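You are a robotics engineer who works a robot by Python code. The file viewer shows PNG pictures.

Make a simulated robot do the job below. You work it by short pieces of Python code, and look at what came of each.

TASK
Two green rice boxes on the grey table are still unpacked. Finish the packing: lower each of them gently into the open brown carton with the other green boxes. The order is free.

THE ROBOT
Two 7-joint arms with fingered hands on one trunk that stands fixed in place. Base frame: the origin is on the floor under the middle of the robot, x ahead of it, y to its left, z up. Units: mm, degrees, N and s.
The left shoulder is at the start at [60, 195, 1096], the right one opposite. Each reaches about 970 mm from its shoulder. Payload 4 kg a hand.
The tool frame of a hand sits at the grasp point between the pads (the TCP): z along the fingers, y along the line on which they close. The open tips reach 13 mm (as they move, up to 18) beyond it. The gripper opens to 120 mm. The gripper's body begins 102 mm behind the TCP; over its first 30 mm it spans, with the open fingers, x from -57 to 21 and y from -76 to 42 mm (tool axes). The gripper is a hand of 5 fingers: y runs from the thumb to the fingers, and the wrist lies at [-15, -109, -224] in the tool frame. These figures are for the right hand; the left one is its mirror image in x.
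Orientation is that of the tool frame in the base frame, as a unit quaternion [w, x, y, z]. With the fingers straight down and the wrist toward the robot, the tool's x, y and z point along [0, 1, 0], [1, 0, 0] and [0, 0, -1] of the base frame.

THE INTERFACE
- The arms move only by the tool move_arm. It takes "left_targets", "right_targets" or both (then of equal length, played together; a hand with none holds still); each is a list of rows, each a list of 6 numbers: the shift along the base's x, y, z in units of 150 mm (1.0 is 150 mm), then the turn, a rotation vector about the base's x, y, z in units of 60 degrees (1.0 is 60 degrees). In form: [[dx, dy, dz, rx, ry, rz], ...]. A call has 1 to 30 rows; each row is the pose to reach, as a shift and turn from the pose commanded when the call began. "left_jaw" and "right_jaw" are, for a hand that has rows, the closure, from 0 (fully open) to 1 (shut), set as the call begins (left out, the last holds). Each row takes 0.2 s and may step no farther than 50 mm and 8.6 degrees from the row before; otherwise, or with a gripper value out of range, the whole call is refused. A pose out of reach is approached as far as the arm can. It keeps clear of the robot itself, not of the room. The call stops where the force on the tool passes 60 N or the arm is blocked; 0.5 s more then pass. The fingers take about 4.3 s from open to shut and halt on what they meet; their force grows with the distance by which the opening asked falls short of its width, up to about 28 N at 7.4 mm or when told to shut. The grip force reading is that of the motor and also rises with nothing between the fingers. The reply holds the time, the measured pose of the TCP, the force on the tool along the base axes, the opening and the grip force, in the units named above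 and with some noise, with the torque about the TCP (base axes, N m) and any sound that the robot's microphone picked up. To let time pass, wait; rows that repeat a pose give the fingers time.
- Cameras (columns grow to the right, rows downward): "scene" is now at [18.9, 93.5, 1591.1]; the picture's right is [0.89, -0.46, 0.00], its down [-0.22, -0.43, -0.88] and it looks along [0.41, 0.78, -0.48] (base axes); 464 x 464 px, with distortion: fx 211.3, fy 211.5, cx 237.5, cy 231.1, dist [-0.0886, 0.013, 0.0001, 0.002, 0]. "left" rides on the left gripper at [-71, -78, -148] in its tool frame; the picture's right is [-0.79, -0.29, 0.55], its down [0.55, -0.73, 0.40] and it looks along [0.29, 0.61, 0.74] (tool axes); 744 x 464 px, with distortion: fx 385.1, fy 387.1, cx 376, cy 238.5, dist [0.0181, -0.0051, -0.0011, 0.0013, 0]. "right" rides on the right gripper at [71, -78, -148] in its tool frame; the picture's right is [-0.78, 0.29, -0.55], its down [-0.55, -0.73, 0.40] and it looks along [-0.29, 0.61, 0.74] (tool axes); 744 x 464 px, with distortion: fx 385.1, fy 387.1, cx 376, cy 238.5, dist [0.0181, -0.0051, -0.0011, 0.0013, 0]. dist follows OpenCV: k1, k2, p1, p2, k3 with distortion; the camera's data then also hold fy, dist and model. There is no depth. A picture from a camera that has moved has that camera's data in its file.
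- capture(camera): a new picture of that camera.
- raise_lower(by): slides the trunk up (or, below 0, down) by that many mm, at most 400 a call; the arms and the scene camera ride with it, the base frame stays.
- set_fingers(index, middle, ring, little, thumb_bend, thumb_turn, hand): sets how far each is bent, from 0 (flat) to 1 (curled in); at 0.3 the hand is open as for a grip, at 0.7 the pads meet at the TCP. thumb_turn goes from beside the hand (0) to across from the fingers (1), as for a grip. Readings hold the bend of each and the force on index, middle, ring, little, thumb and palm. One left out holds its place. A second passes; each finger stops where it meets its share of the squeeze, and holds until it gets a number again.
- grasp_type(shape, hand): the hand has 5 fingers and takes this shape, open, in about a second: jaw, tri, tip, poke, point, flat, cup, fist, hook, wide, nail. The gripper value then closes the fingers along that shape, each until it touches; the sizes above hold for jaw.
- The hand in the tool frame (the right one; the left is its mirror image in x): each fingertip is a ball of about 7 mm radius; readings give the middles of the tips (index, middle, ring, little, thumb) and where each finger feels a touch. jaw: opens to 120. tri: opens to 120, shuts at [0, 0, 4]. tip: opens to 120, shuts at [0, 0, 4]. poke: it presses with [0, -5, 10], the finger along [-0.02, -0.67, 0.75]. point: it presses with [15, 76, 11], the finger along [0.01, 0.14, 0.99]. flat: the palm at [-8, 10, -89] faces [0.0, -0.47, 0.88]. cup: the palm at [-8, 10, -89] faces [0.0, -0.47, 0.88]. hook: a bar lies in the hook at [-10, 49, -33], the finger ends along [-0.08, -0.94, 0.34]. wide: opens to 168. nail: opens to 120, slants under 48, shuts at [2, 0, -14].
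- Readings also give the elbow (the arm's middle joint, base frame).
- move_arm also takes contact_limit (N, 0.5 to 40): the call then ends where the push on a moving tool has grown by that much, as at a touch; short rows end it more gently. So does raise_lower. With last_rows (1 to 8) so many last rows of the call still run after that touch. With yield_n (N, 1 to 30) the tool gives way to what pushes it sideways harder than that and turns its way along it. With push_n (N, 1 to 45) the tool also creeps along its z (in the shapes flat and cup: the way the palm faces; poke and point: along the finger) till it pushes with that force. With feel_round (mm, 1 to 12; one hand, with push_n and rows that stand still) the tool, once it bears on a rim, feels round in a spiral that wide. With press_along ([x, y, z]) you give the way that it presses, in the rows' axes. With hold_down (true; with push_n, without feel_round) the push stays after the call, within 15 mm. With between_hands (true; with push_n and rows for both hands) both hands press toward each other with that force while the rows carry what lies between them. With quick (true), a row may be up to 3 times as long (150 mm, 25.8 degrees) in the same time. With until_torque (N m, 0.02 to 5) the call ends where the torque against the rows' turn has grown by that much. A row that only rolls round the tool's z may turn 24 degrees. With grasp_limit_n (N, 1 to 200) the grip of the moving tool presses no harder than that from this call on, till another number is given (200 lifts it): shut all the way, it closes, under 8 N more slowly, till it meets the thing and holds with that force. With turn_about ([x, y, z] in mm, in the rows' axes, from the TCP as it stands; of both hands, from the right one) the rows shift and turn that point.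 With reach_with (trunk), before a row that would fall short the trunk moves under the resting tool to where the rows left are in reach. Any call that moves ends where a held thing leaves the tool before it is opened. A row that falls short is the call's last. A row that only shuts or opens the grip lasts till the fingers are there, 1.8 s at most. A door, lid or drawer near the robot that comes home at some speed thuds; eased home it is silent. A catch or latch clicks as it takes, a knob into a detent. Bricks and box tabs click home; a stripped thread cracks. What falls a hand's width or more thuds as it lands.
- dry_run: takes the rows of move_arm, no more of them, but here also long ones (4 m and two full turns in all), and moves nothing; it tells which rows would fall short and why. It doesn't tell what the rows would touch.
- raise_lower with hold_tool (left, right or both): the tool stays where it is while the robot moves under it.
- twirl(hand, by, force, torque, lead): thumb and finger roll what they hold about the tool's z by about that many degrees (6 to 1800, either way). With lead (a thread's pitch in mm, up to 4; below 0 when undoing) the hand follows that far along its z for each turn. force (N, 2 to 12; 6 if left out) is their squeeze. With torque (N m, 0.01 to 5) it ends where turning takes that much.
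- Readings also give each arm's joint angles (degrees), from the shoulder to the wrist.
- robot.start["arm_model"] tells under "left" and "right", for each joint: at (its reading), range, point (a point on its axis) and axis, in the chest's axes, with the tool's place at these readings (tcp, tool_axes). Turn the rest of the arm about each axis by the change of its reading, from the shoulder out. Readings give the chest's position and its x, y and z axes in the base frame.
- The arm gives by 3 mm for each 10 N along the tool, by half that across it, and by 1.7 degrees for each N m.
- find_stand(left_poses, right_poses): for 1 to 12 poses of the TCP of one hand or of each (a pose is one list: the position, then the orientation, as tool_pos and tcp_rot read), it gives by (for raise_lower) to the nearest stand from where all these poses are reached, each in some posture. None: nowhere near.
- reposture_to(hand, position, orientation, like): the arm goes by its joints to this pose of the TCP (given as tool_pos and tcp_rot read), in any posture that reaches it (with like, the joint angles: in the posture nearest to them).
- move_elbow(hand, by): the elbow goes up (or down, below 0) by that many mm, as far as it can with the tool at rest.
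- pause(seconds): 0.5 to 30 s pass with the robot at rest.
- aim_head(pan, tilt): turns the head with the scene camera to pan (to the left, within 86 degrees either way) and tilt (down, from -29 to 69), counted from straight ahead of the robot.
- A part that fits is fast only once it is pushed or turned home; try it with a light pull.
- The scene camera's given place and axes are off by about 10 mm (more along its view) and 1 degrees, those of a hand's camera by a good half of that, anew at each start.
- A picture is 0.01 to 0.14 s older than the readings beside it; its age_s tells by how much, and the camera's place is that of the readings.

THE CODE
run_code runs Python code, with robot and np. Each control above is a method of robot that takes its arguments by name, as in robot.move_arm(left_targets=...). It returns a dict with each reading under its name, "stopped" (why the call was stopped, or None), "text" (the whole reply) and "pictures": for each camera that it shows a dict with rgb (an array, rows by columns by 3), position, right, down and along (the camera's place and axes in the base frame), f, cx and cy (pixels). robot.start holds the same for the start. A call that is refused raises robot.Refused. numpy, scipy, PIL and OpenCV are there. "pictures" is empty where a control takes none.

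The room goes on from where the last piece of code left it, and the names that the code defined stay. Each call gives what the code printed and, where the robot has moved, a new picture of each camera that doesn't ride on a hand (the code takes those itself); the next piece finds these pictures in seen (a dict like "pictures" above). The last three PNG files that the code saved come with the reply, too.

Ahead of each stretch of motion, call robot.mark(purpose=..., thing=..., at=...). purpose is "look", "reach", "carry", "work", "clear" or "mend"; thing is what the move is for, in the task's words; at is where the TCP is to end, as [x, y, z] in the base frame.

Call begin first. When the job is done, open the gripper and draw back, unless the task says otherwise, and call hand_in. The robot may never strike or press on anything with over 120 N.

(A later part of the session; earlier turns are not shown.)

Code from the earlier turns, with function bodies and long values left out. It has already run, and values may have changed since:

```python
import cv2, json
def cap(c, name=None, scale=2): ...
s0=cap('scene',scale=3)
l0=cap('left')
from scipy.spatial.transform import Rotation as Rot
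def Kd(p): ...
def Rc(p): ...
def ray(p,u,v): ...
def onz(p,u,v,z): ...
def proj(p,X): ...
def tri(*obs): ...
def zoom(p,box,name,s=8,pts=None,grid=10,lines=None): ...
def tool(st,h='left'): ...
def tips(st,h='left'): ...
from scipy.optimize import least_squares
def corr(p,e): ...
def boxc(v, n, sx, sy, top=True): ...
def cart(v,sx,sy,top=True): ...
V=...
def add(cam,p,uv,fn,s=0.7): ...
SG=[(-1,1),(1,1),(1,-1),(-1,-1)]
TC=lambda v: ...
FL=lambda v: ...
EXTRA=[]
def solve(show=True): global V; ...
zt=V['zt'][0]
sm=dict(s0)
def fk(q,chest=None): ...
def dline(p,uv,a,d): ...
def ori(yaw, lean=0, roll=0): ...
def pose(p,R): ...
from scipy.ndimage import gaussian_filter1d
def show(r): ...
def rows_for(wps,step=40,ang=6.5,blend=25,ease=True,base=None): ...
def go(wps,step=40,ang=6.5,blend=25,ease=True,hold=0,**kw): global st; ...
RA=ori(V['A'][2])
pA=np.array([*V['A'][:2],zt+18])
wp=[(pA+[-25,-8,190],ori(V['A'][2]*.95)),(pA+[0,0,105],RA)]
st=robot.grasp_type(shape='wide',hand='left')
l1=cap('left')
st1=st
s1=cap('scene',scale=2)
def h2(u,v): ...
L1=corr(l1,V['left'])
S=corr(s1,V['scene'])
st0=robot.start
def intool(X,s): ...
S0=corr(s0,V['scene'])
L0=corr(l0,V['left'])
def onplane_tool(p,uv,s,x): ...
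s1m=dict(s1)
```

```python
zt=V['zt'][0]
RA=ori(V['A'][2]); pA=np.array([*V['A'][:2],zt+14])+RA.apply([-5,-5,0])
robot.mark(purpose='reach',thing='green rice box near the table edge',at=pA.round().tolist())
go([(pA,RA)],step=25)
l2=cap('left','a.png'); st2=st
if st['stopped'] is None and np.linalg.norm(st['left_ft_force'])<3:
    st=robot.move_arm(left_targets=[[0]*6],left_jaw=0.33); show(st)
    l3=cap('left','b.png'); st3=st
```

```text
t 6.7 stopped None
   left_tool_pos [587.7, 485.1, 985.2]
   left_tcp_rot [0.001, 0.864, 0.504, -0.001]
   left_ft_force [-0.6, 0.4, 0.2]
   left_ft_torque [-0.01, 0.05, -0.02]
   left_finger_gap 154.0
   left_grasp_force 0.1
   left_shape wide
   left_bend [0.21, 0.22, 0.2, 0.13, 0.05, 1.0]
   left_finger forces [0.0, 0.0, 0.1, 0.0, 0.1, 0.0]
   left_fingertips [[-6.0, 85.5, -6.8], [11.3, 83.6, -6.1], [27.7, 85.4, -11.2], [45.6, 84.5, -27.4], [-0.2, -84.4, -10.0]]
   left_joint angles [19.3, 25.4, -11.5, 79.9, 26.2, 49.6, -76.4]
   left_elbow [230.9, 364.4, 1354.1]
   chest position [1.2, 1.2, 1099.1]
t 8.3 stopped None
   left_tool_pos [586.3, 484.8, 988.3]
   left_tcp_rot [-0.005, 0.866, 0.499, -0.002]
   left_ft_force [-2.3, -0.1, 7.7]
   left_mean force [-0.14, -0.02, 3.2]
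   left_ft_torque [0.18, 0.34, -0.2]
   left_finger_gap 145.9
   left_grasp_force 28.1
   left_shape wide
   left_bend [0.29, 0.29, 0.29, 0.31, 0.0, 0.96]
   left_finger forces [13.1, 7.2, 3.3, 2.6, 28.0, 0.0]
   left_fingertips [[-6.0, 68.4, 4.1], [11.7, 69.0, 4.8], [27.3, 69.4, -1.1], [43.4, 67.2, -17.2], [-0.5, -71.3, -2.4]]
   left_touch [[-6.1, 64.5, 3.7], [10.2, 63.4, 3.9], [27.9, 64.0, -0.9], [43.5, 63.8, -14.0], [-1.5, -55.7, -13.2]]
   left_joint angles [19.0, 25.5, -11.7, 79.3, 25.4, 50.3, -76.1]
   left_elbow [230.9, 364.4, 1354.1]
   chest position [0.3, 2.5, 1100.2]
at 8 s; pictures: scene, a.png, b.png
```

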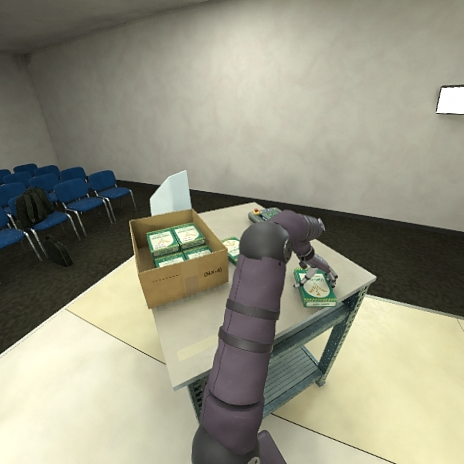

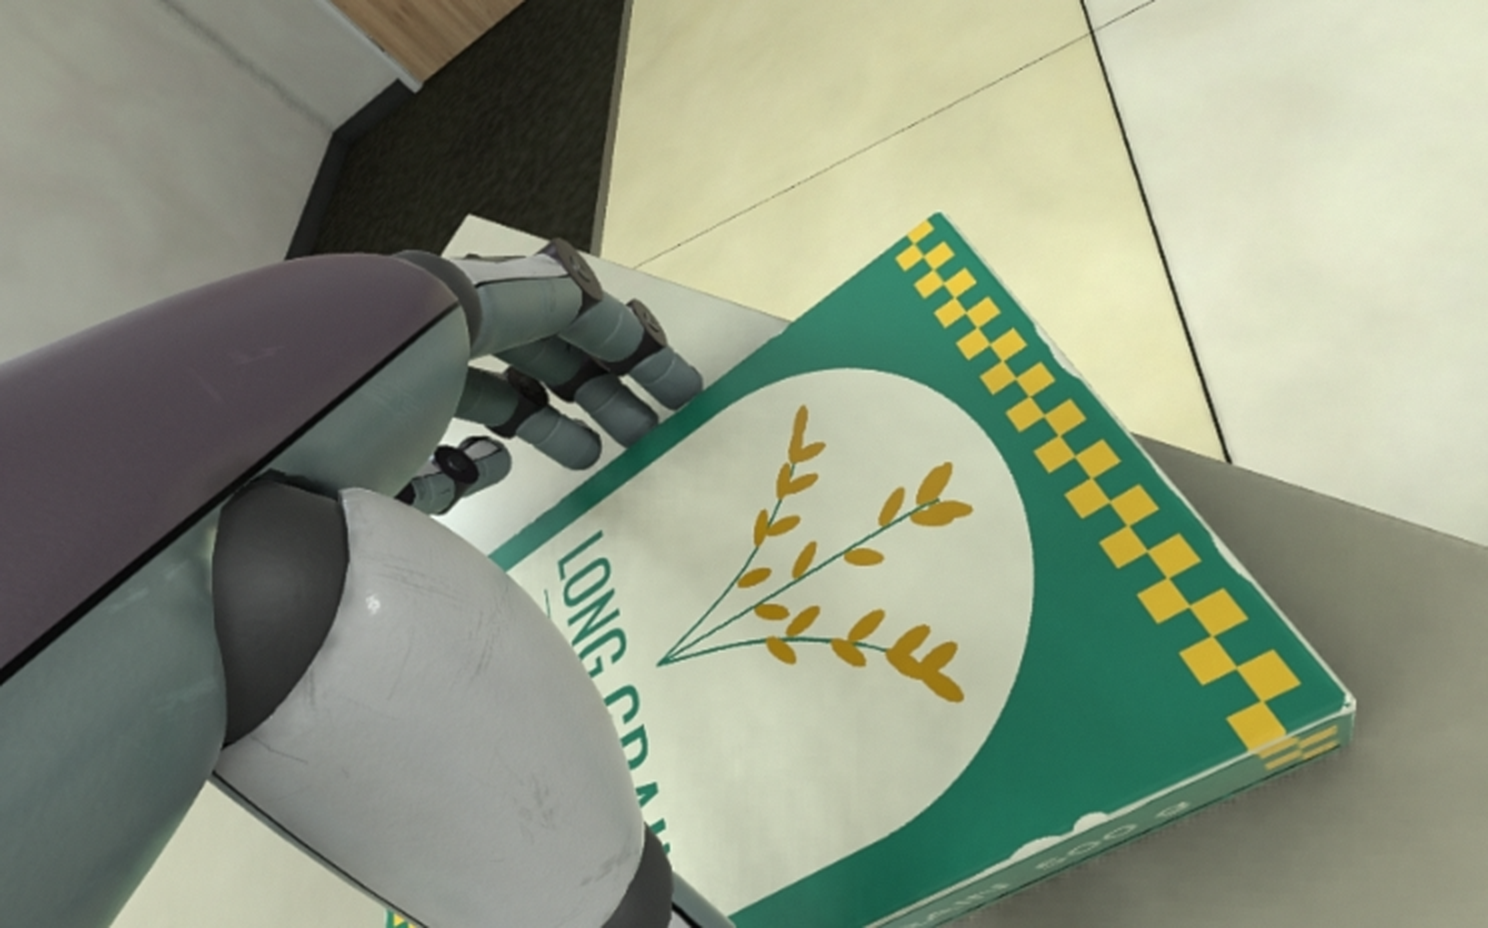

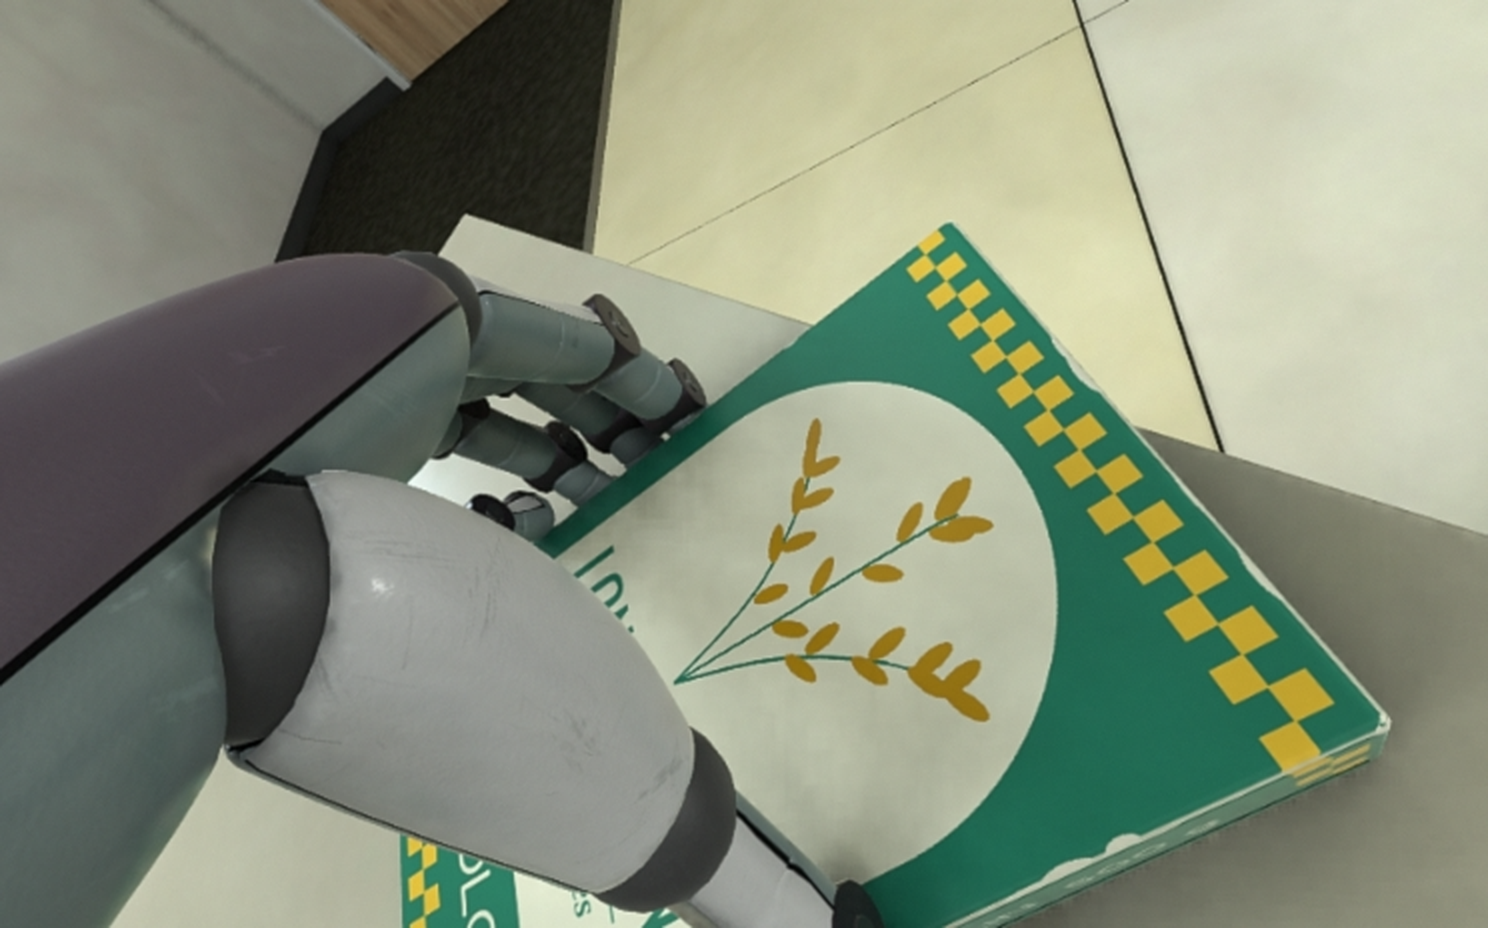

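```python
robot.mark(purpose='carry',thing='green rice box into the brown carton',at=[210,800,1054])
p,R=tool(st)
go([(p+[0,0,20],R)],step=8)
l4=cap('left','a.png'); st4=st
```

```text
t 10.0 stopped None
   left_tool_pos [588.6, 482.0, 1011.6]
   left_tcp_rot [-0.007, 0.866, 0.5, -0.002]
   left_ft_force [3.2, -1.7, 9.1]
   left_ft_torque [0.35, 0.6, -0.07]
   left_finger_gap 106.6
   left_grasp_force 19.0
   left_shape wide
   left_bend [0.34, 0.34, 0.33, 0.32, 0.35, 0.99]
   left_finger forces [8.9, 2.9, 0.1, 0.0, 12.0, 0.0]
   left_fingertips [[-6.4, 60.2, 4.5], [11.0, 61.1, 5.2], [26.9, 64.1, 1.2], [42.7, 66.4, -15.6], [1.9, -56.5, 5.0]]
   left_touch [[-6.2, 54.9, 6.0], [11.3, 55.5, 6.2], None, None, [2.0, -56.9, 10.4]]
   left_joint angles [17.5, 24.0, -12.1, 78.4, 23.6, 52.0, -73.2]
   left_elbow [228.2, 357.0, 1364.2]
   chest position [0.7, 2.0, 1100.2]
at 10 s; pictures: scene, a.png
```

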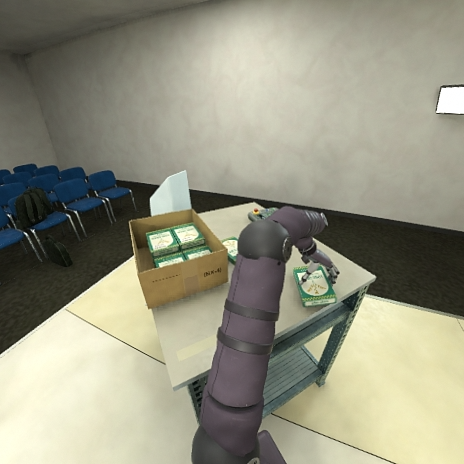

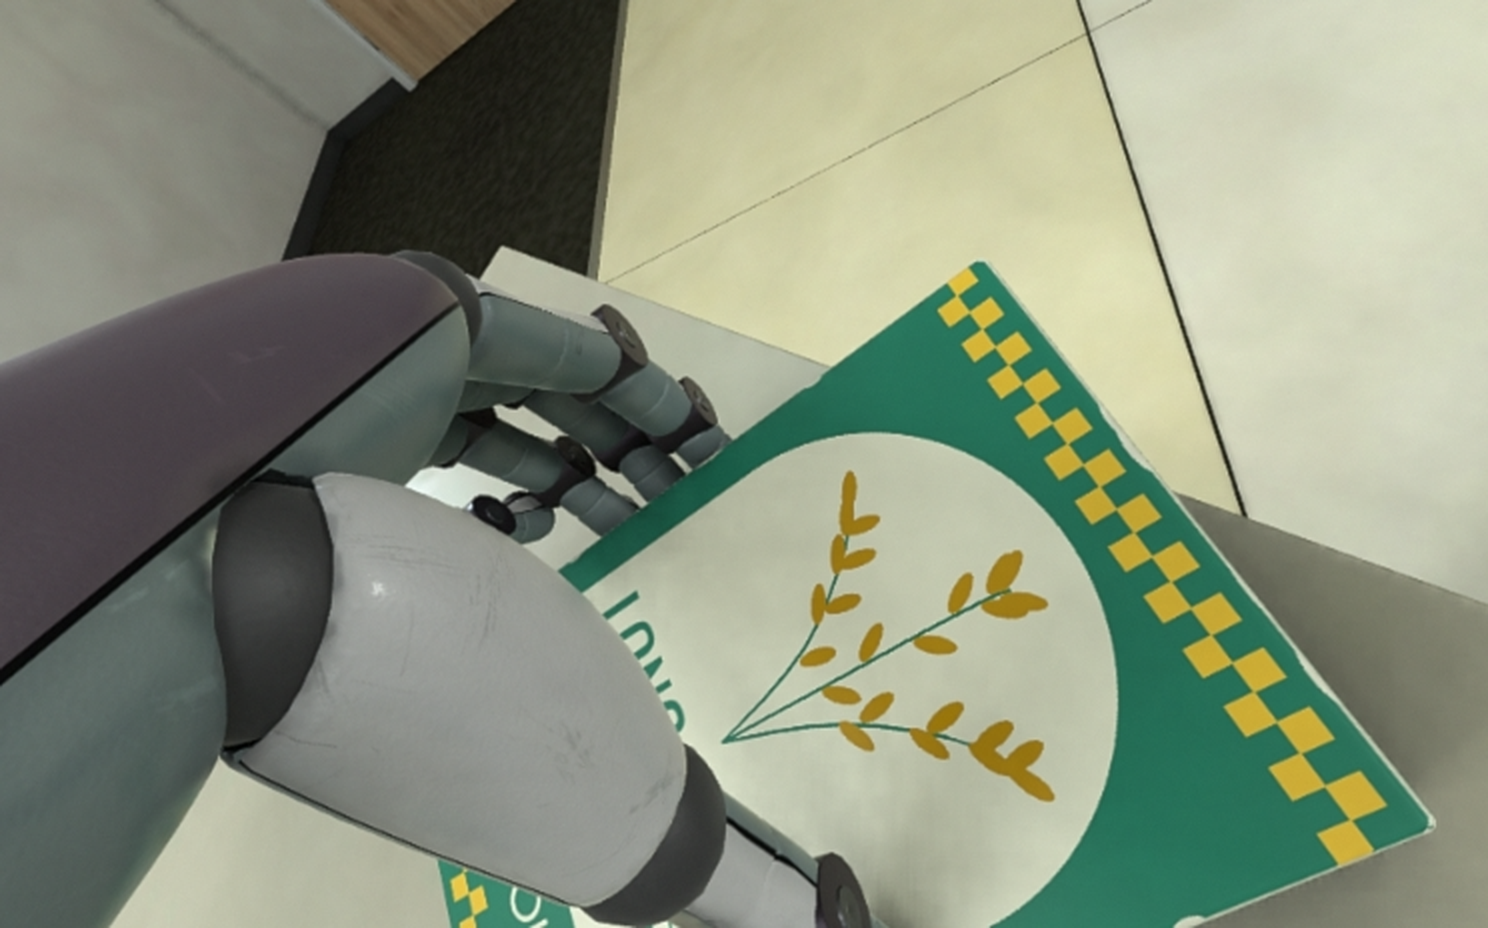

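```python
for uv,g in [((940,210),(1,-1,True)),((1357,704),(-1,-1,True)),((1353,739),(-1,-1,False))]:
    add('left',l2,h2(*uv),lambda v,g=g:boxc(v,'A',*g),1)
add('left',l2,h2(658,664),lambda v:np.array([*v['f2'],v['zt'][0]+v['dim'][2]]),1)
add('left',l2,h2(470,213),TC,1); add('left',l2,h2(1091,32),FL,1); add('left',l4,h2(502,245),TC,1)
solve()
zt=V['zt'][0]
def boxframe(n): return np.array([*V[n][:2],V['zt'][0]+V['dim'][2]]),Rot.from_euler('z',V[n][2],degrees=True)
SC=2.0
def rect(p,c,R,W=None,L=None,m=0):
    W=W or V['dim'][0];L=L or V['dim'][1]
    xs=np.arange(-60-m,60+m,1/SC); ys=np.arange(-94-m,94+m,1/SC)
    G=np.stack(np.meshgrid(xs,ys),-1).reshape(-1,2)
    uv=proj(p,c+R.apply(np.c_[G,np.zeros(len(G))])).reshape(len(ys),len(xs),2).astype(np.float32)
    return cv2.remap(p['rgb'],uv[...,0],uv[...,1],cv2.INTER_CUBIC),uv
TEX,_=rect(corr(l1,V['left']),*boxframe('A'))
sift=cv2.SIFT_create(contrastThreshold=0.02)
kT,dT=sift.detectAndCompute(cv2.cvtColor(TEX,cv2.COLOR_RGB2GRAY),None)
def boxpose(pic,c,R,it=3,rad=25):
    p=corr(pic,V['left'])
    for i in range(it):
        im,uv=rect(p,c,R,m=20)
        k,d=sift.detectAndCompute(cv2.cvtColor(im,cv2.COLOR_RGB2GRAY),None)
        a=np.array([q.pt for q in kT])/SC-[60,94]; bp=np.array([q.pt for q in k]); b=bp/SC-[80,114]
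        mask=(np.linalg.norm(a[:,None]-b[None],axis=2)<(rad if i==0 else 3)).astype(np.uint8)
        ms=[m[0] for m in cv2.BFMatcher().knnMatch(dT,d,2,mask) if len(m) and m[0].distance<260 and (len(m)<2 or m[0].distance<.8*m[1].distance)]
        X=np.array([[*a[m.queryIdx],0] for m in ms]); bb=np.array([bp[m.trainIdx] for m in ms],np.float32)
        Hh,inl=cv2.findHomography(X[:,:2],bb/SC,cv2.RANSAC,1.0); inl=inl[:,0]>0
        U=cv2.remap(uv,bb[None,:,0],bb[None,:,1],cv2.INTER_LINEAR)[0]
        X,U=X[inl],U[inl]
        f=lambda x:(proj(p,c+x[:3]+(Rot.from_rotvec(x[3:]/100)*R).apply(X))-U).ravel()
        o=least_squares(f,np.zeros(6),loss='soft_l1')
        c=c+o.x[:3];R=Rot.from_rotvec(o.x[3:]/100)*R
    print('n',len(X),'rms',np.sqrt(np.mean(o.fun**2)).round(2),'top middle',c,'yaw,pitch(y),roll(x)',R.as_euler('ZYX',degrees=True))
    return c,R
def corners(c,R,top=True):
    W,L,H=V['dim']; return c+R.apply([[g[0]*W/2,g[1]*L/2,0 if top else -H] for g in SG])
for l in (l2,l3,l4):
    c,R=boxpose(l,*boxframe('A')); print(corners(c,R,False))
```

```text
scene [-0.32, 0.75, -0.13, 7.09, 10.17, 4.15] +- [0.2, 0.3, 0.3, 2.3, 2.5, 4.6]
left [0.01, -0.04, 0.19, 0.1, -3.89, 8.09] +- [0.1, 0.1, 0.2, 0.7, 0.6, 2.1]
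right [-0.14, -0.18, -1.06, -0.24, -1.05, -6.25] +- [0.2, 0.2, 0.1, 1.0, 0.9, 2.0]
zt [974.29] +- [1.8]
dim [117.77, 186.96, 31.51] +- [0.6, 1.0, 1.0]
A [594.81, 487.27, -29.54] +- [1.8, 0.6, 0.2]
B [428.18, 862.97, 6.94] +- [4.3, 4.2, 1.1]
C [148.09, 908.57, -0.08] +- [4.4, 7.3, 0.5]
cdim [320.38, 437.76, 163.32] +- [2.7, 8.5, 2.1]
tc [891.61, 401.98] +- [2.8, 1.0]
fl [1399.28, -699.73] +- [5.1, 3.8]
f1 [665.51, 512.88] +- [2.0, 0.8]
f2 [598.25, 492.0] +- [1.8, 0.6]
res [[0.1, 0.2], [-0.0, 0.1], [0.3, -0.1], [0.4, 0.5], [-0.8, -0.3], [0.7, 0.1], [1.0, 1.1], [1.0, -0.0], [1.4, -0.4], [0.5, -0.2], [-0.1, -0.2], [0.7, 0.3], [-0.7, -0.3], [-0.4, 0.5], [-0.1, 0.4], [-0.4, -0.1], [0.2, 0.6], [0.2, 0.1], [0.6, 1.0], [0.9, -0.3], [-0.5, -0.7], [-0.0, -0.4], [-0.2, 0.8], [0.5, -0.1], [0.7, -0.0], [0.6, -0.5], [-0.6, -0.2], [-0.8, 0.2], [0.2, 0.7], [-0.9, 0.2], [0.5, -0.4], [0.7, -0.0], [0.0, 0.2], [0.2, -0.0], [0.4, -0.3], [-0.3, 0.1], [-0.3, 0.1], [0.6, 0.1], [-0.5, 0.0], [-0.4, 0.7], [0.0, -0.3], [0.5, -0.1], [-0.5, -0.4], [-0.2, -1.1], [-1.6, -2.2], [-0.6, 1.0], [0.6, 0.5], [-0.4, -0.1], [0.6, -0.1], [-0.3, -0.9], [0.7, 0.6], [0.3, -0.1], [-1.7, -0.8], [-1.3, 0.0], [-0.7, -0.5], [0.3, -0.4], [-0.2, 0.0], [-0.2, 0.6], [-0.1, -0.6], [0.0, -0.1], [0.2, -0.2], [-0.1, 0.3], [0.8, 0.3], [0.2, 1.6], [0.2, 0.8], [-0.6, 0.6], [0.5, 0.4], [-0.5, -2.2]]
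n 161 rms 0.23 top middle [ 595.9  486.7 1005.7] yaw,pitch(y),roll(x) [-29.5   0.1  -0. ]
[[590.7 597.  974.2]
 [693.1 539.  974.1]
 [601.  376.3 974.2]
 [498.5 434.4 974.4]]
n 125 rms 0.19 top middle [ 589.5  490.9 1005.8] yaw,pitch(y),roll(x) [-29.4   0.1   0. ]
[[584.1 601.3 974.4]
 [686.7 543.4 974.3]
 [594.8 380.6 974.2]
 [492.3 438.4 974.3]]
n 128 rms 0.24 top middle [ 582.3  493.4 1015.2] yaw,pitch(y),roll(x) [-29.6 -10.7  -0. ]
[[583.2 600.3 973.3]
 [683.9 543.2 995.1]
 [591.6 380.6 995.2]
 [490.9 437.7 973.5]]
at 10 s; pictures: none, as the robot has not moved
```

```python
c4,R4=boxpose(l4,*boxframe('A'))
K4=corners(c4,R4,False); e=(K4[0]+K4[3])/2; d=K4[0]-K4[3]; d/=np.linalg.norm(d)
p,R=tool(st)
wp=[]
for a in (5,10):
    Q=Rot.from_rotvec(d*np.radians(a)); wp.append((e+Q.apply(p-e),Q*R))
print(wp[-1][0], e+Q.apply(K4-e), wp[-1][0]+wp[-1][1].apply(st['left_fingertips']))
robot.mark(purpose='mend',thing='green rice box that slipped from the thumb',at=wp[-1][0].round().tolist())
go(wp,step=10,ang=2.5,blend=0)
l5=cap('left','a.png'); c5,R5=boxpose(l5,*boxframe('A'))
st=robot.set_fingers(index=.15,middle=.15,ring=.15,little=.15,thumb_bend=.3,hand='left'); show(st)
l6=cap('left','a.png'); c6,R6=boxpose(l6,*boxframe('A')); st6=st
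s6=robot.capture(camera='scene')['pictures']['scene']; zoom(s6,(280,230,360,315),'b.png',s=11)
```

```text
n 128 rms 0.24 top middle [ 582.3  493.4 1015.2] yaw,pitch(y),roll(x) [-29.6 -10.7  -0. ]
[ 593.5  479.2 1000.1] [[583.2 600.3 973.3]
 [685.6 542.2 974.6]
 [593.3 379.6 974.8]
 [490.9 437.7 973.5]] [[ 640.8  444.5  984.3]
 [ 650.2  459.2  983.5]
 [ 661.3  471.1  986.9]
 [ 673.9  482.  1003. ]
 [ 545.6  509.1 1005.7]]
t 12.2 stopped stopped in row 7 (left hand): the held thing left the tool; the commanded pose is now the measured one
   left_tool_pos [592.0, 481.5, 998.4]
   left_tcp_rot [-0.077, 0.863, 0.498, -0.046]
   left_ft_force [0.6, 0.8, 2.0]
   left_ft_torque [0.06, 0.14, -0.05]
   left_finger_gap 108.9
   left_grasp_force 0.0
   left_shape wide
   left_bend [0.33, 0.33, 0.32, 0.33, 0.35, 0.98]
   left_finger forces [0.0, 0.0, 0.0, 0.0, 2.0, 0.0]
   left_fingertips [[-6.3, 63.4, 4.8], [11.2, 63.0, 5.7], [26.9, 64.1, 1.2], [42.5, 64.8, -16.1], [-0.3, -64.5, 3.2]]
   left_touch [None, None, None, None, [0.2, -63.7, 9.4]]
   left_joint angles [11.7, 28.5, -15.6, 74.8, 14.2, 54.7, -64.0]
   left_elbow [255.3, 342.7, 1353.8]
   chest position [2.0, 0.7, 1099.9]
n 129 rms 0.27 top middle [ 580.2  493.4 1005.8] yaw,pitch(y),roll(x) [-29.7  -0.    0.1]
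t 13.7 stopped None
   left_tool_pos [592.3, 480.6, 997.7]
   left_tcp_rot [-0.074, 0.862, 0.499, -0.044]
   left_ft_force [0.2, -1.6, 0.6]
   left_mean force [0.18, 0.12, 0.56]
   left_ft_torque [0.03, 0.03, 0.0]
   left_finger_gap 146.2
   left_grasp_force 0.5
   left_shape fingers
   left_bend [0.15, 0.15, 0.15, 0.21, 0.34, 1.0]
   left_finger forces [0.0, 0.1, 0.0, 0.0, 0.7, 0.0]
   left_fingertips [[-8.7, 93.8, -7.5], [11.3, 99.3, -1.1], [30.2, 95.1, -7.3], [48.9, 76.6, -22.5], [2.9, -65.1, 0.7]]
   left_touch [None, None, None, None, [2.1, -65.6, 8.4]]
   left_joint angles [11.8, 28.4, -15.5, 75.1, 14.5, 54.4, -64.1]
   left_elbow [254.9, 339.5, 1354.2]
   chest position [2.0, 0.6, 1100.0]
n 137 rms 0.23 top middle [ 579.8  492.5 1005.3] yaw,pitch(y),roll(x) [-29.7  -0.    0. ]
at 14 s; pictures: scene, a.png, b.png
```

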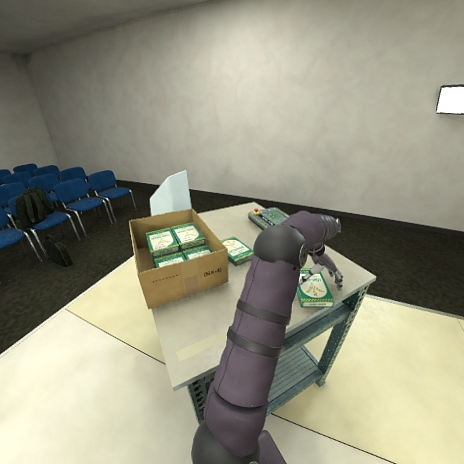

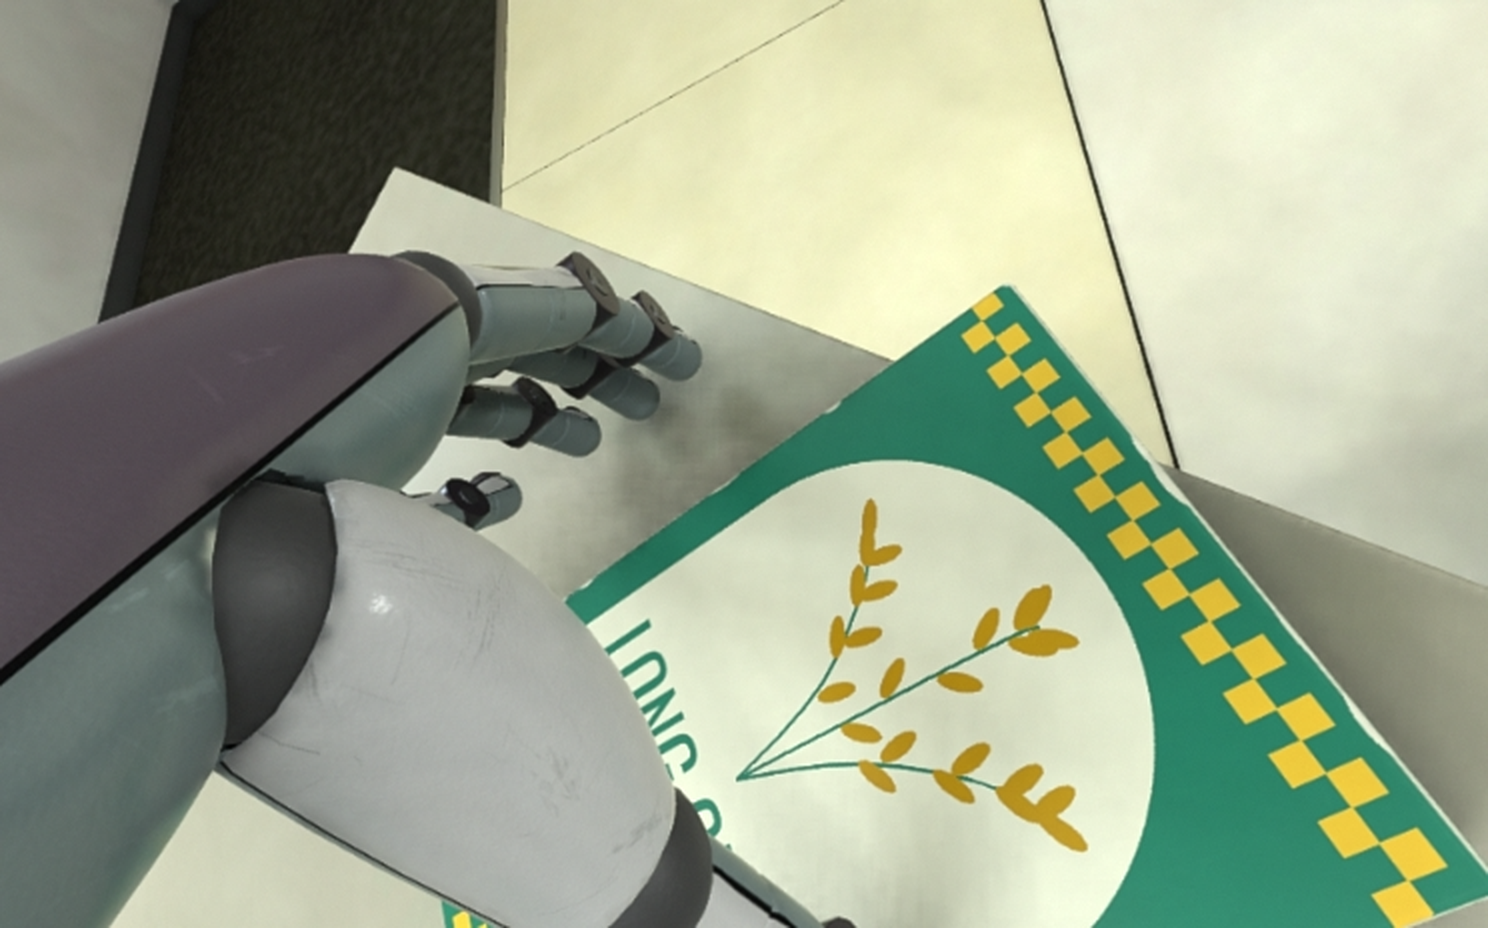

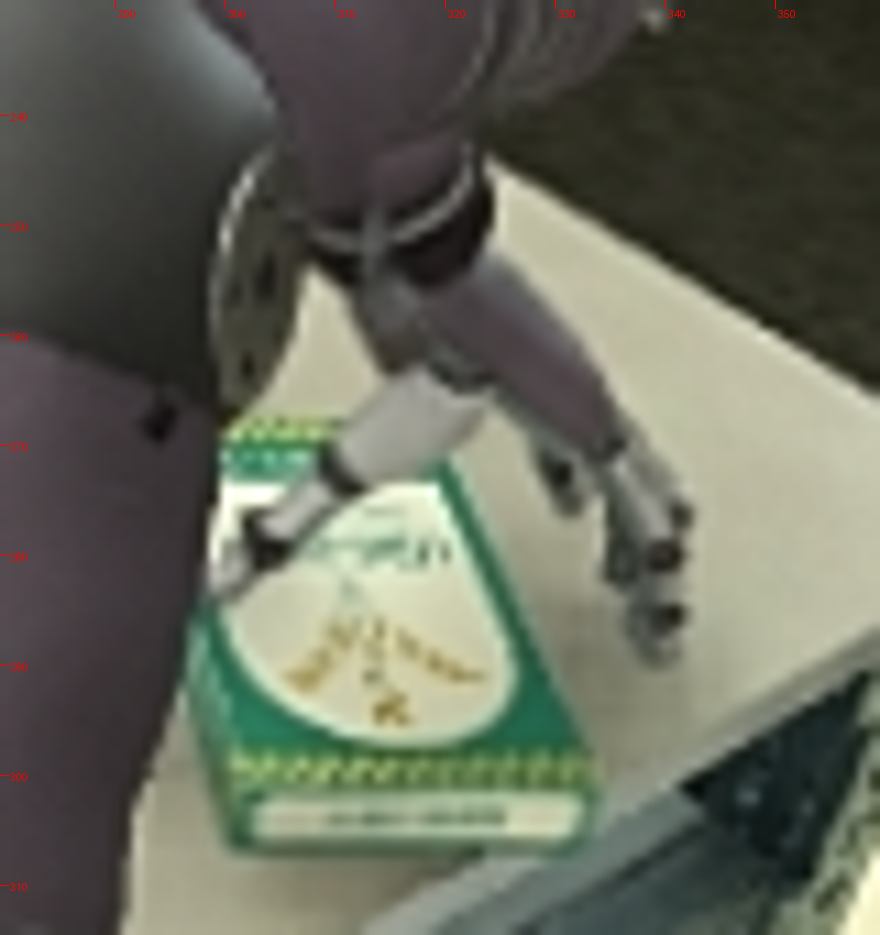

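```python
V['A3']=np.array([590,491,-29.4])
for uv,g in [((951,221),(1,-1,True)),((1392,721),(-1,-1,True))]:
    add('left',l3,h2(*uv),lambda v,g=g:boxc(v,'A3',*g),1)
p3,R3=tool(st3); T3=p3+R3.apply(st3['left_touch']); print(T3)
def ex(v):
    a=np.radians(v['A3'][2]); u=np.array([np.cos(a),np.sin(a)]); s=(T3[:,:2]-v['A3'][:2])@u
    return [(s[:4].mean()-v['dim'][0]/2+.5)/.7,(s[4]+v['dim'][0]/2-.5)/1,(v['zt'][0]+v['dim'][2]-1001.2)/.6]
EXTRA.append(ex)
solve()
zt=V['zt'][0]
TEX,_=rect(corr(l1,V['left']),*boxframe('A'))
kT,dT=sift.detectAndCompute(cv2.cvtColor(TEX,cv2.COLOR_RGB2GRAY),None)
for l in (l2,l3,l5,l6): c6,R6=boxpose(l,*boxframe('A'))
```

```text
[[ 639.   447.2  983.9]
 [ 646.2  461.9  983.7]
 [ 655.7  476.8  988.6]
 [ 663.4  490.3 1001.7]
 [ 537.5  511.3 1002.1]]
scene [-0.46, 0.95, -0.16, 5.58, 9.12, 4.48] +- [0.2, 0.2, 0.3, 2.3, 2.4, 4.6]
left [0.25, 0.14, 0.35, -1.59, -3.12, 13.88] +- [0.1, 0.1, 0.2, 0.4, 0.4, 1.0]
right [-0.26, -0.03, -0.87, -0.51, -1.62, -4.0] +- [0.2, 0.2, 0.1, 1.0, 0.8, 1.9]
zt [969.89] +- [1.1]
dim [118.71, 187.65, 31.21] +- [0.5, 0.9, 1.0]
A [600.17, 487.61, -29.81] +- [0.7, 0.5, 0.2]
B [432.08, 865.56, 6.88] +- [4.1, 4.1, 1.1]
C [150.29, 910.7, -0.19] +- [4.3, 7.3, 0.5]
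cdim [321.92, 437.13, 164.48] +- [2.7, 8.5, 2.1]
tc [897.63, 400.49] +- [2.2, 0.9]
fl [1396.99, -705.1] +- [5.0, 3.5]
f1 [671.11, 512.97] +- [1.0, 0.7]
f2 [603.71, 492.53] +- [0.7, 0.5]
A3 [594.37, 491.23, -29.93] +- [0.6, 0.6, 0.3]
res [[-0.0, 0.2], [-0.1, 0.1], [0.3, -0.2], [0.3, 0.4], [-0.8, -0.3], [1.7, -0.0], [1.5, 1.4], [1.0, 0.5], [0.6, 0.3], [0.1, -0.2], [-0.3, -0.1], [0.7, 0.3], [-0.4, -0.3], [-0.1, 0.6], [-0.1, 0.7], [-0.0, 0.1], [0.2, 0.4], [0.3, 0.2], [1.0, 0.7], [1.1, -0.2], [-0.1, -0.4], [0.1, -0.3], [-0.1, 0.6], [0.3, 0.1], [0.9, 0.1], [0.7, -0.6], [-0.4, -0.2], [-0.8, 0.5], [0.2, 0.5], [-1.0, 0.3], [0.6, -0.2], [0.6, 0.1], [0.0, 0.2], [0.2, 0.0], [0.4, -0.2], [-0.3, 0.0], [-0.4, 0.1], [0.6, 0.1], [-0.6, 0.0], [-0.4, 0.7], [0.0, -0.3], [0.6, -0.1], [-0.8, -0.8], [-0.9, -1.3], [-2.0, -2.1], [-0.7, 0.9], [0.7, 0.5], [-0.4, -0.1], [0.6, -0.1], [-0.9, -0.9], [0.0, 0.3], [-0.2, -0.4], [-1.3, -1.5], [-1.2, -0.2], [-1.2, -0.5], [0.3, -0.4], [-0.3, 0.0], [-0.1, 0.6], [-0.0, -0.6], [0.1, -0.2], [-0.0, -0.2], [0.0, 0.8], [1.1, 0.5], [0.4, 1.6], [0.6, 0.9], [-0.6, 0.8], [0.3, 0.3], [-0.6, -2.2], [0.2, -1.1], [-0.5, 0.1]]
n 162 rms 0.18 top middle [ 601.4  487.2 1001.4] yaw,pitch(y),roll(x) [-29.8  -0.   -0.1]
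n 141 rms 0.28 top middle [ 594.9  491.4 1001.5] yaw,pitch(y),roll(x) [-29.7   0.1  -0. ]
n 140 rms 0.31 top middle [ 584.9  494.4 1000.8] yaw,pitch(y),roll(x) [-30.   -0.1   0. ]
n 150 rms 0.22 top middle [ 584.5  493.6 1000.3] yaw,pitch(y),roll(x) [-30.   -0.   -0.1]
at 14 s; pictures: none, as the robot has not moved
```

```python
yaw=-29.9; u=np.array([np.cos(np.radians(yaw)),np.sin(np.radians(yaw)),0]); w=np.array([-u[1],u[0],0]); Z=np.array([0,0,1.])
cA=np.array([584.7,494,0])
pG=cA-21.5*u-6*w+987.5*Z; RG=ori(yaw,1,-1.5)
p,R=tool(st)
wp=[(p+4*Z-5*u,R),(pG+6*u+13*Z,ori(yaw,.5,-7)),(pG+5*u+1*Z,RG),(pG,RG)]
robot.mark(purpose='mend',thing='green rice box, new grip',at=pG.round().tolist())
go(wp,step=12,ang=3,blend=6,grasp_limit_n=20)
l7=cap('left','a.png'); c7,R7=boxpose(l7,c6,R6); print(intool(c7,st))
```

```text
t 15.6 stopped None
   left_tool_pos [564.3, 500.0, 987.9]
   left_tcp_rot [-0.016, 0.866, 0.5, 0.002]
   left_ft_force [0.2, 0.5, -0.1]
   left_ft_torque [0.05, -0.02, -0.01]
   left_finger_gap 147.2
   left_grasp_force 0.1
   left_shape fingers
   left_bend [0.15, 0.15, 0.15, 0.2, 0.31, 0.99]
   left_finger forces [0.1, 0.1, 0.0, 0.0, 0.0, 0.0]
   left_fingertips [[-8.7, 93.8, -7.5], [11.3, 99.3, -1.1], [30.2, 95.1, -7.3], [49.5, 78.6, -23.8], [-1.2, -66.8, 0.0]]
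   left_joint angles [20.2, 23.0, -12.1, 82.2, 24.6, 49.7, -77.8]
   left_elbow [218.5, 364.2, 1366.3]
   chest position [1.9, 0.7, 1100.0]
n 176 rms 0.24 top middle [ 585.7  495.3 1000.6] yaw,pitch(y),roll(x) [-30.   -0.   -0.1]
[  6.9  20.5 -13.1]
at 16 s; pictures: scene, a.png
```

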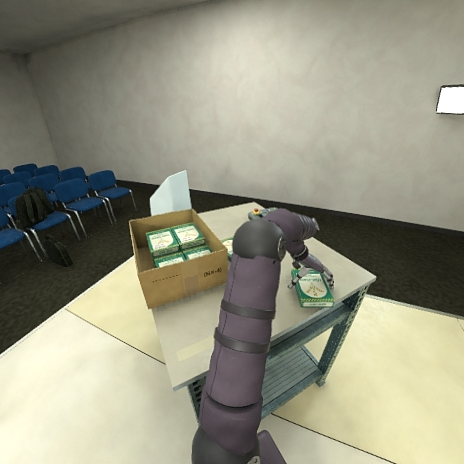

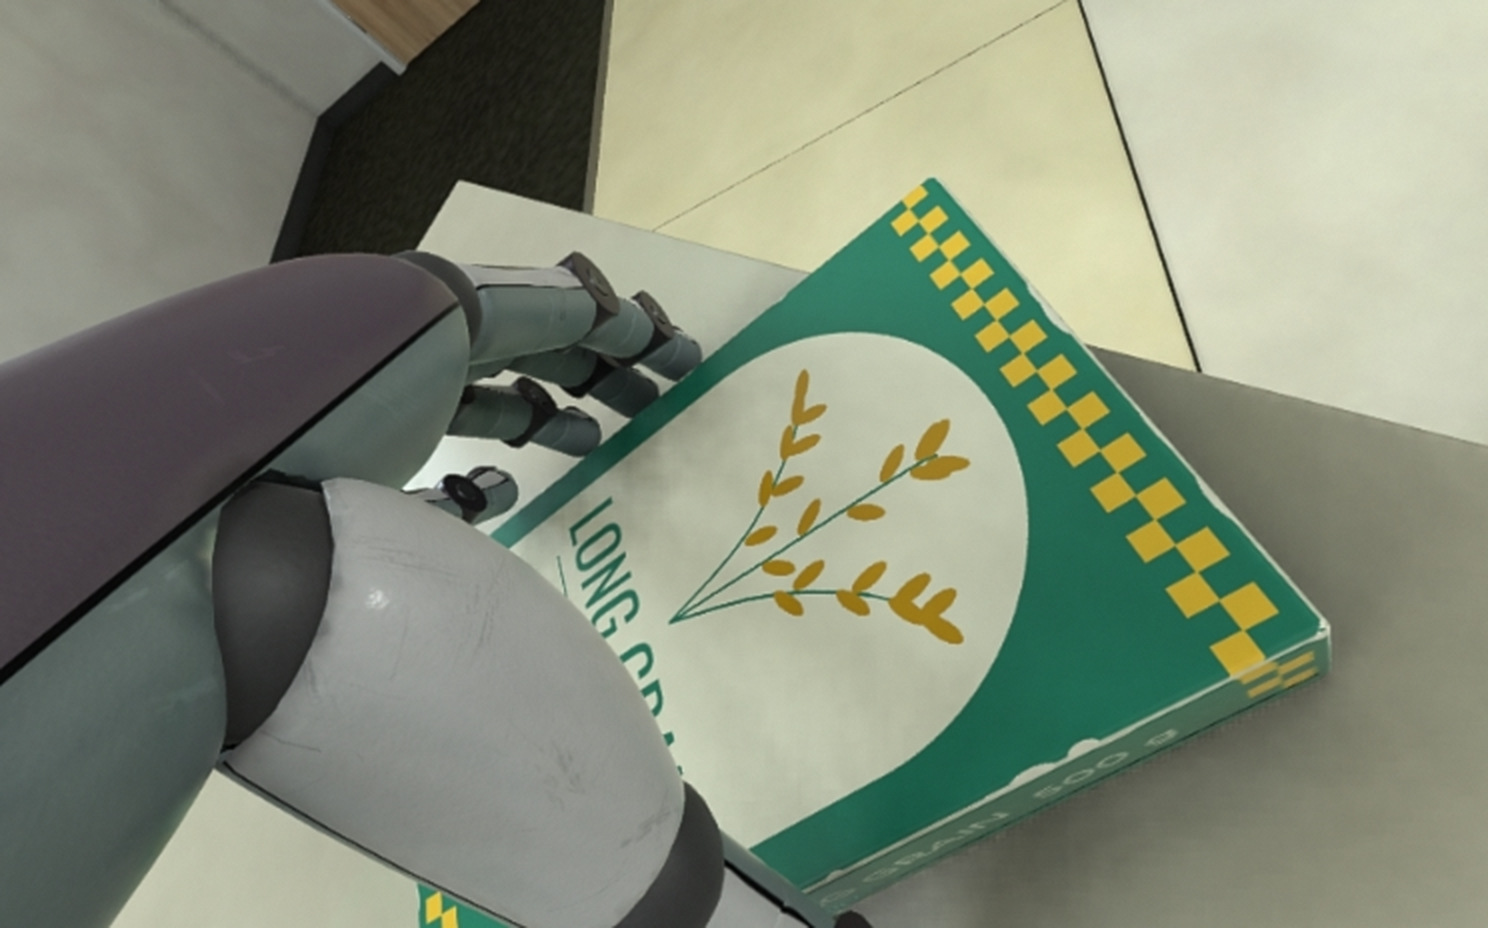

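```python
st=robot.set_fingers(index=.28,middle=.3,ring=.28,thumb_bend=.6,hand='left'); show(st)
l8=cap('left','a.png'); c8,R8=boxpose(l8,c6,R6); print(intool(c8,st)); st8=st
s8=robot.capture(camera='scene')['pictures']['scene']; zoom(s8,(275,235,355,320),'b.png',s=11)
```

```text
t 17.0 stopped None
   left_tool_pos [566.1, 499.8, 989.5]
   left_tcp_rot [-0.012, 0.866, 0.5, 0.003]
   left_ft_force [1.0, -1.0, -0.3]
   left_mean force [1.02, -1.03, 0.96]
   left_ft_torque [-0.15, -0.23, -0.09]
   left_finger_gap 117.3
   left_grasp_force 5.3
   left_shape fingers
   left_bend [0.28, 0.27, 0.28, 0.2, 0.43, 0.98]
   left_finger forces [4.1, 0.4, 1.1, 0.1, 4.2, 0.1]
   left_fingertips [[-7.2, 70.8, 4.2], [10.6, 72.7, 6.2], [28.2, 71.6, 0.1], [49.5, 78.6, -23.8], [3.6, -61.2, 1.4]]
   left_touch [[-5.9, 65.0, 1.7], [10.6, 66.2, 6.2], [27.9, 65.8, 0.0], None, [3.5, -54.4, -6.0]]
   left_joint angles [20.5, 23.0, -11.9, 82.1, 25.1, 49.8, -78.3]
   left_elbow [216.7, 362.4, 1363.4]
   chest position [2.1, 0.7, 1100.0]
n 171 rms 0.25 top middle [ 576.9  503.3 1001.4] yaw,pitch(y),roll(x) [-31.4  -0.   -0. ]
[  8.6   7.4 -11.9]
at 17 s; pictures: scene, a.png, b.png
```

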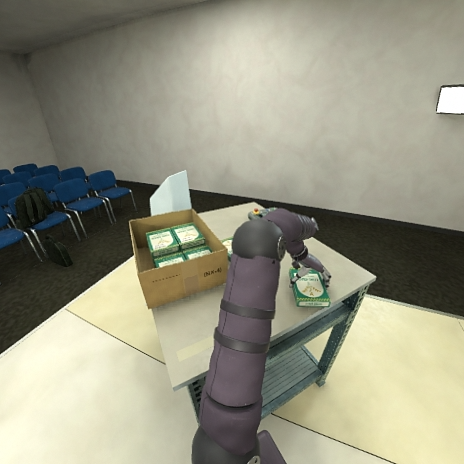

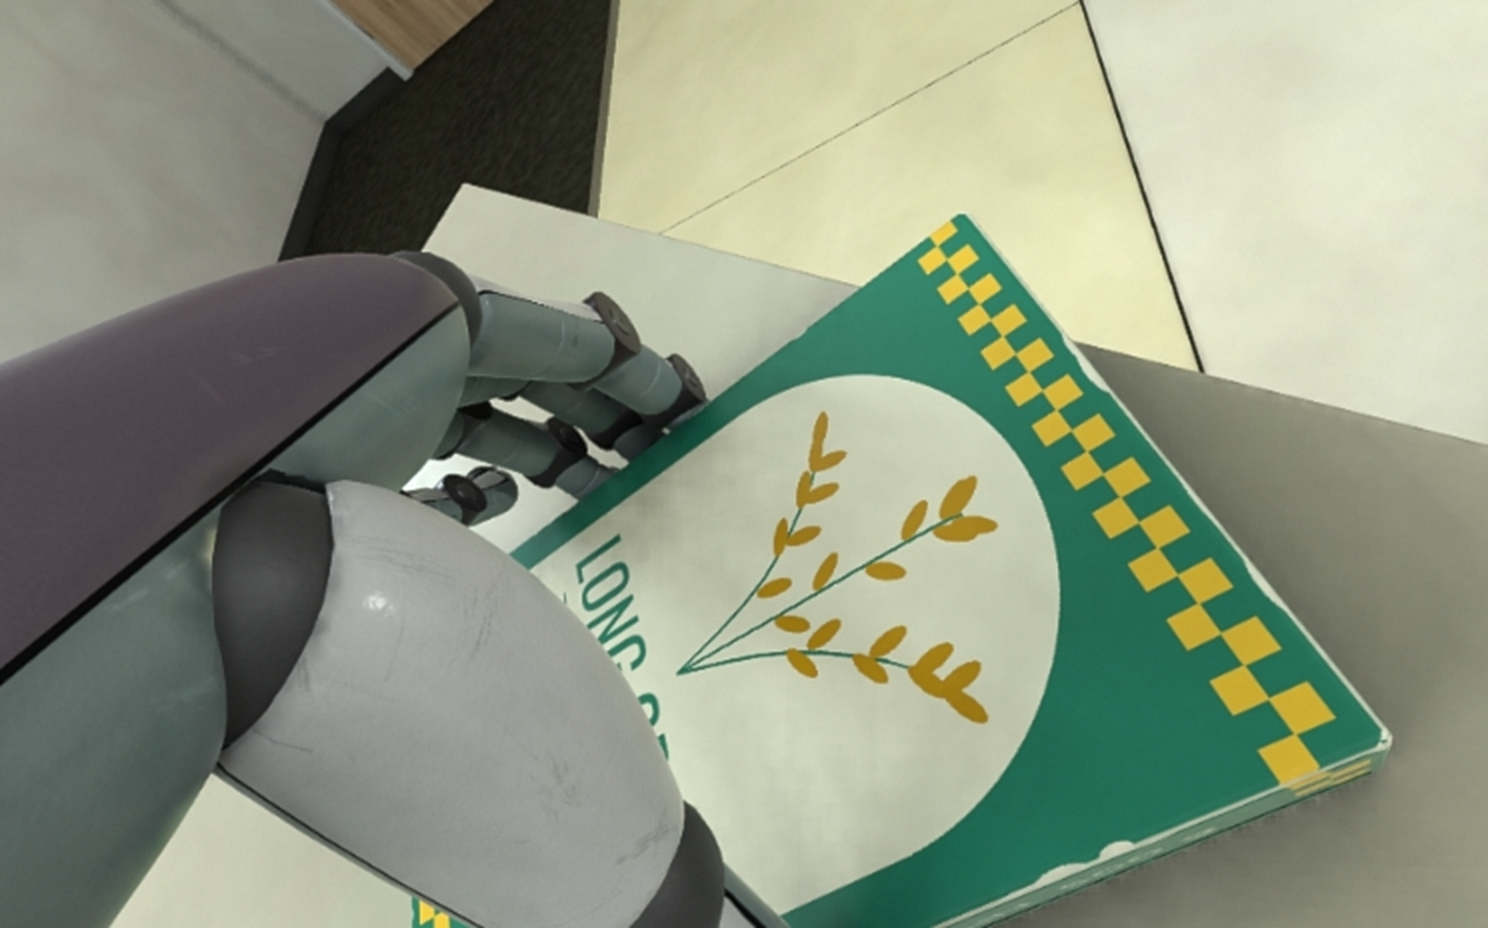

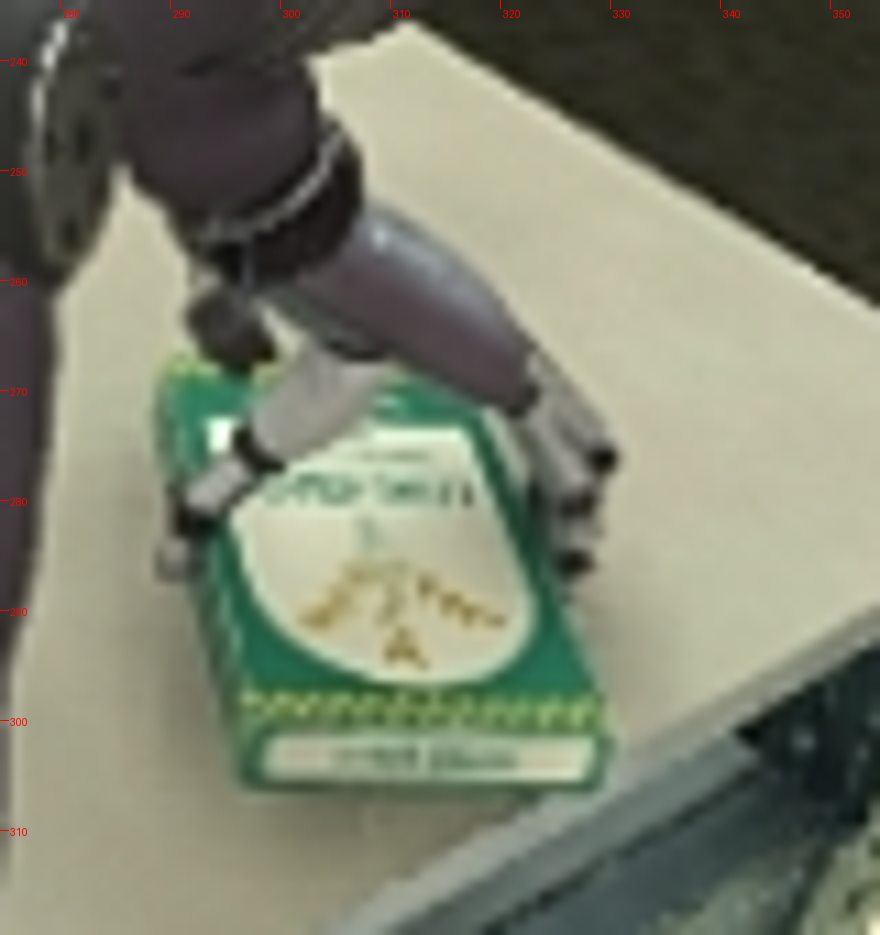

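```python
r=robot.capture(camera='scene'); print(r['text'])
def avg(cam,n=6):
    ps=[robot.capture(camera=cam)['pictures'][cam] for i in range(n)]
    q=dict(ps[-1]); q['rgb']=np.mean([a['rgb'].astype(float) for a in ps],0).astype(np.uint8); return q
s8=avg('scene'); S=corr(s8,V['scene'])
t=tips(st)[4]
zoom(s8,(280,260,335,300),'b.png',s=18,lines=[proj(S,[t,t+26*(np.cos(a)*Z+np.sin(a)*u)]) for a in np.radians([0,15,30])])
```

```text
taken
at 17 s; pictures: b.png
```

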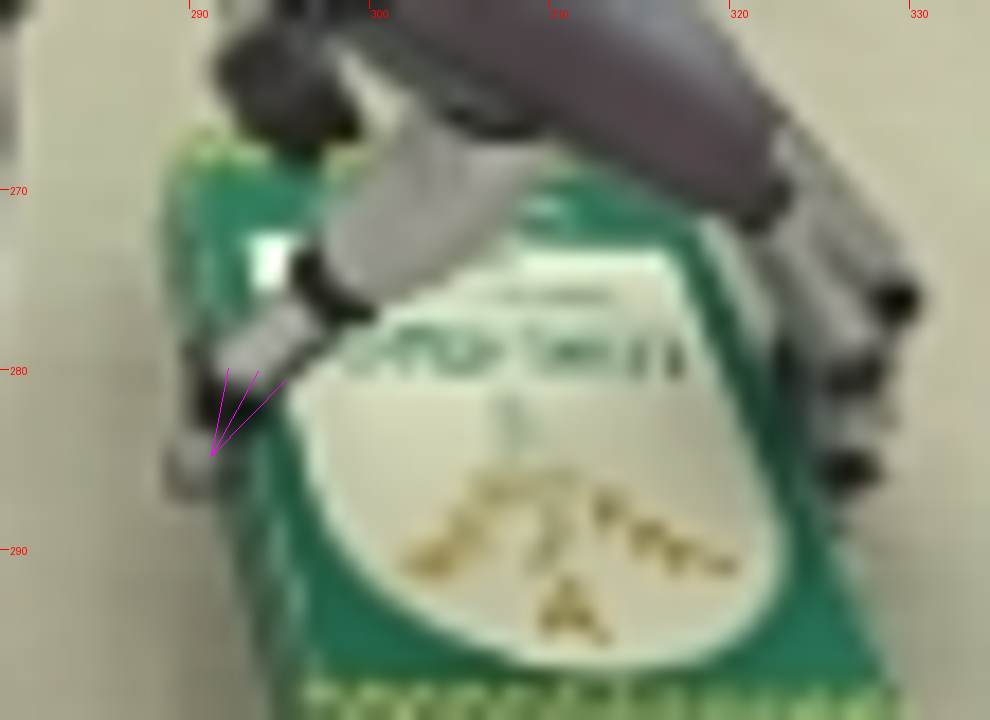

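```python
st=robot.set_fingers(index=.36,middle=.36,ring=.36,thumb_bend=.75,hand='left'); show(st)
l9=cap('left','a.png'); c9,R9=boxpose(l9,c8,R8); print(intool(c9,st)); st9=st
s9=avg('scene'); S=corr(s9,V['scene'])
t=tips(st)[4]
zoom(s9,(280,260,335,300),'b.png',s=18,lines=[proj(S,[t,t+26*(np.cos(a)*Z+np.sin(a)*u)]) for a in np.radians([0,15,30])])
```

```text
t 17.9 stopped None
   left_tool_pos [566.2, 501.0, 990.6]
   left_tcp_rot [-0.018, 0.867, 0.497, 0.001]
   left_ft_force [1.0, 1.8, 3.3]
   left_mean force [0.96, 0.14, 1.43]
   left_ft_torque [0.01, 0.23, -0.3]
   left_finger_gap 119.1
   left_grasp_force 16.3
   left_shape fingers
   left_bend [0.29, 0.29, 0.3, 0.2, 0.36, 0.97]
   left_finger forces [5.3, 5.0, 5.4, 0.0, 16.7, 0.1]
   left_fingertips [[-6.2, 69.8, 3.7], [10.9, 69.0, 6.0], [28.6, 67.9, -0.1], [49.5, 78.6, -23.8], [-2.0, -64.7, 2.0]]
   left_touch [[-5.4, 64.2, 3.7], [11.3, 63.9, 5.8], [28.4, 63.7, 0.6], None, [-1.5, -56.7, -9.0]]
   left_joint angles [20.2, 23.3, -12.1, 81.5, 24.3, 50.4, -77.8]
   left_elbow [219.8, 364.6, 1363.8]
   chest position [1.9, 0.7, 1100.0]
n 170 rms 0.26 top middle [ 572.3  503.8 1001.4] yaw,pitch(y),roll(x) [-29.8   0.1  -0.1]
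[  5.7   3.5 -10.8]
at 18 s; pictures: scene, a.png, b.png
```

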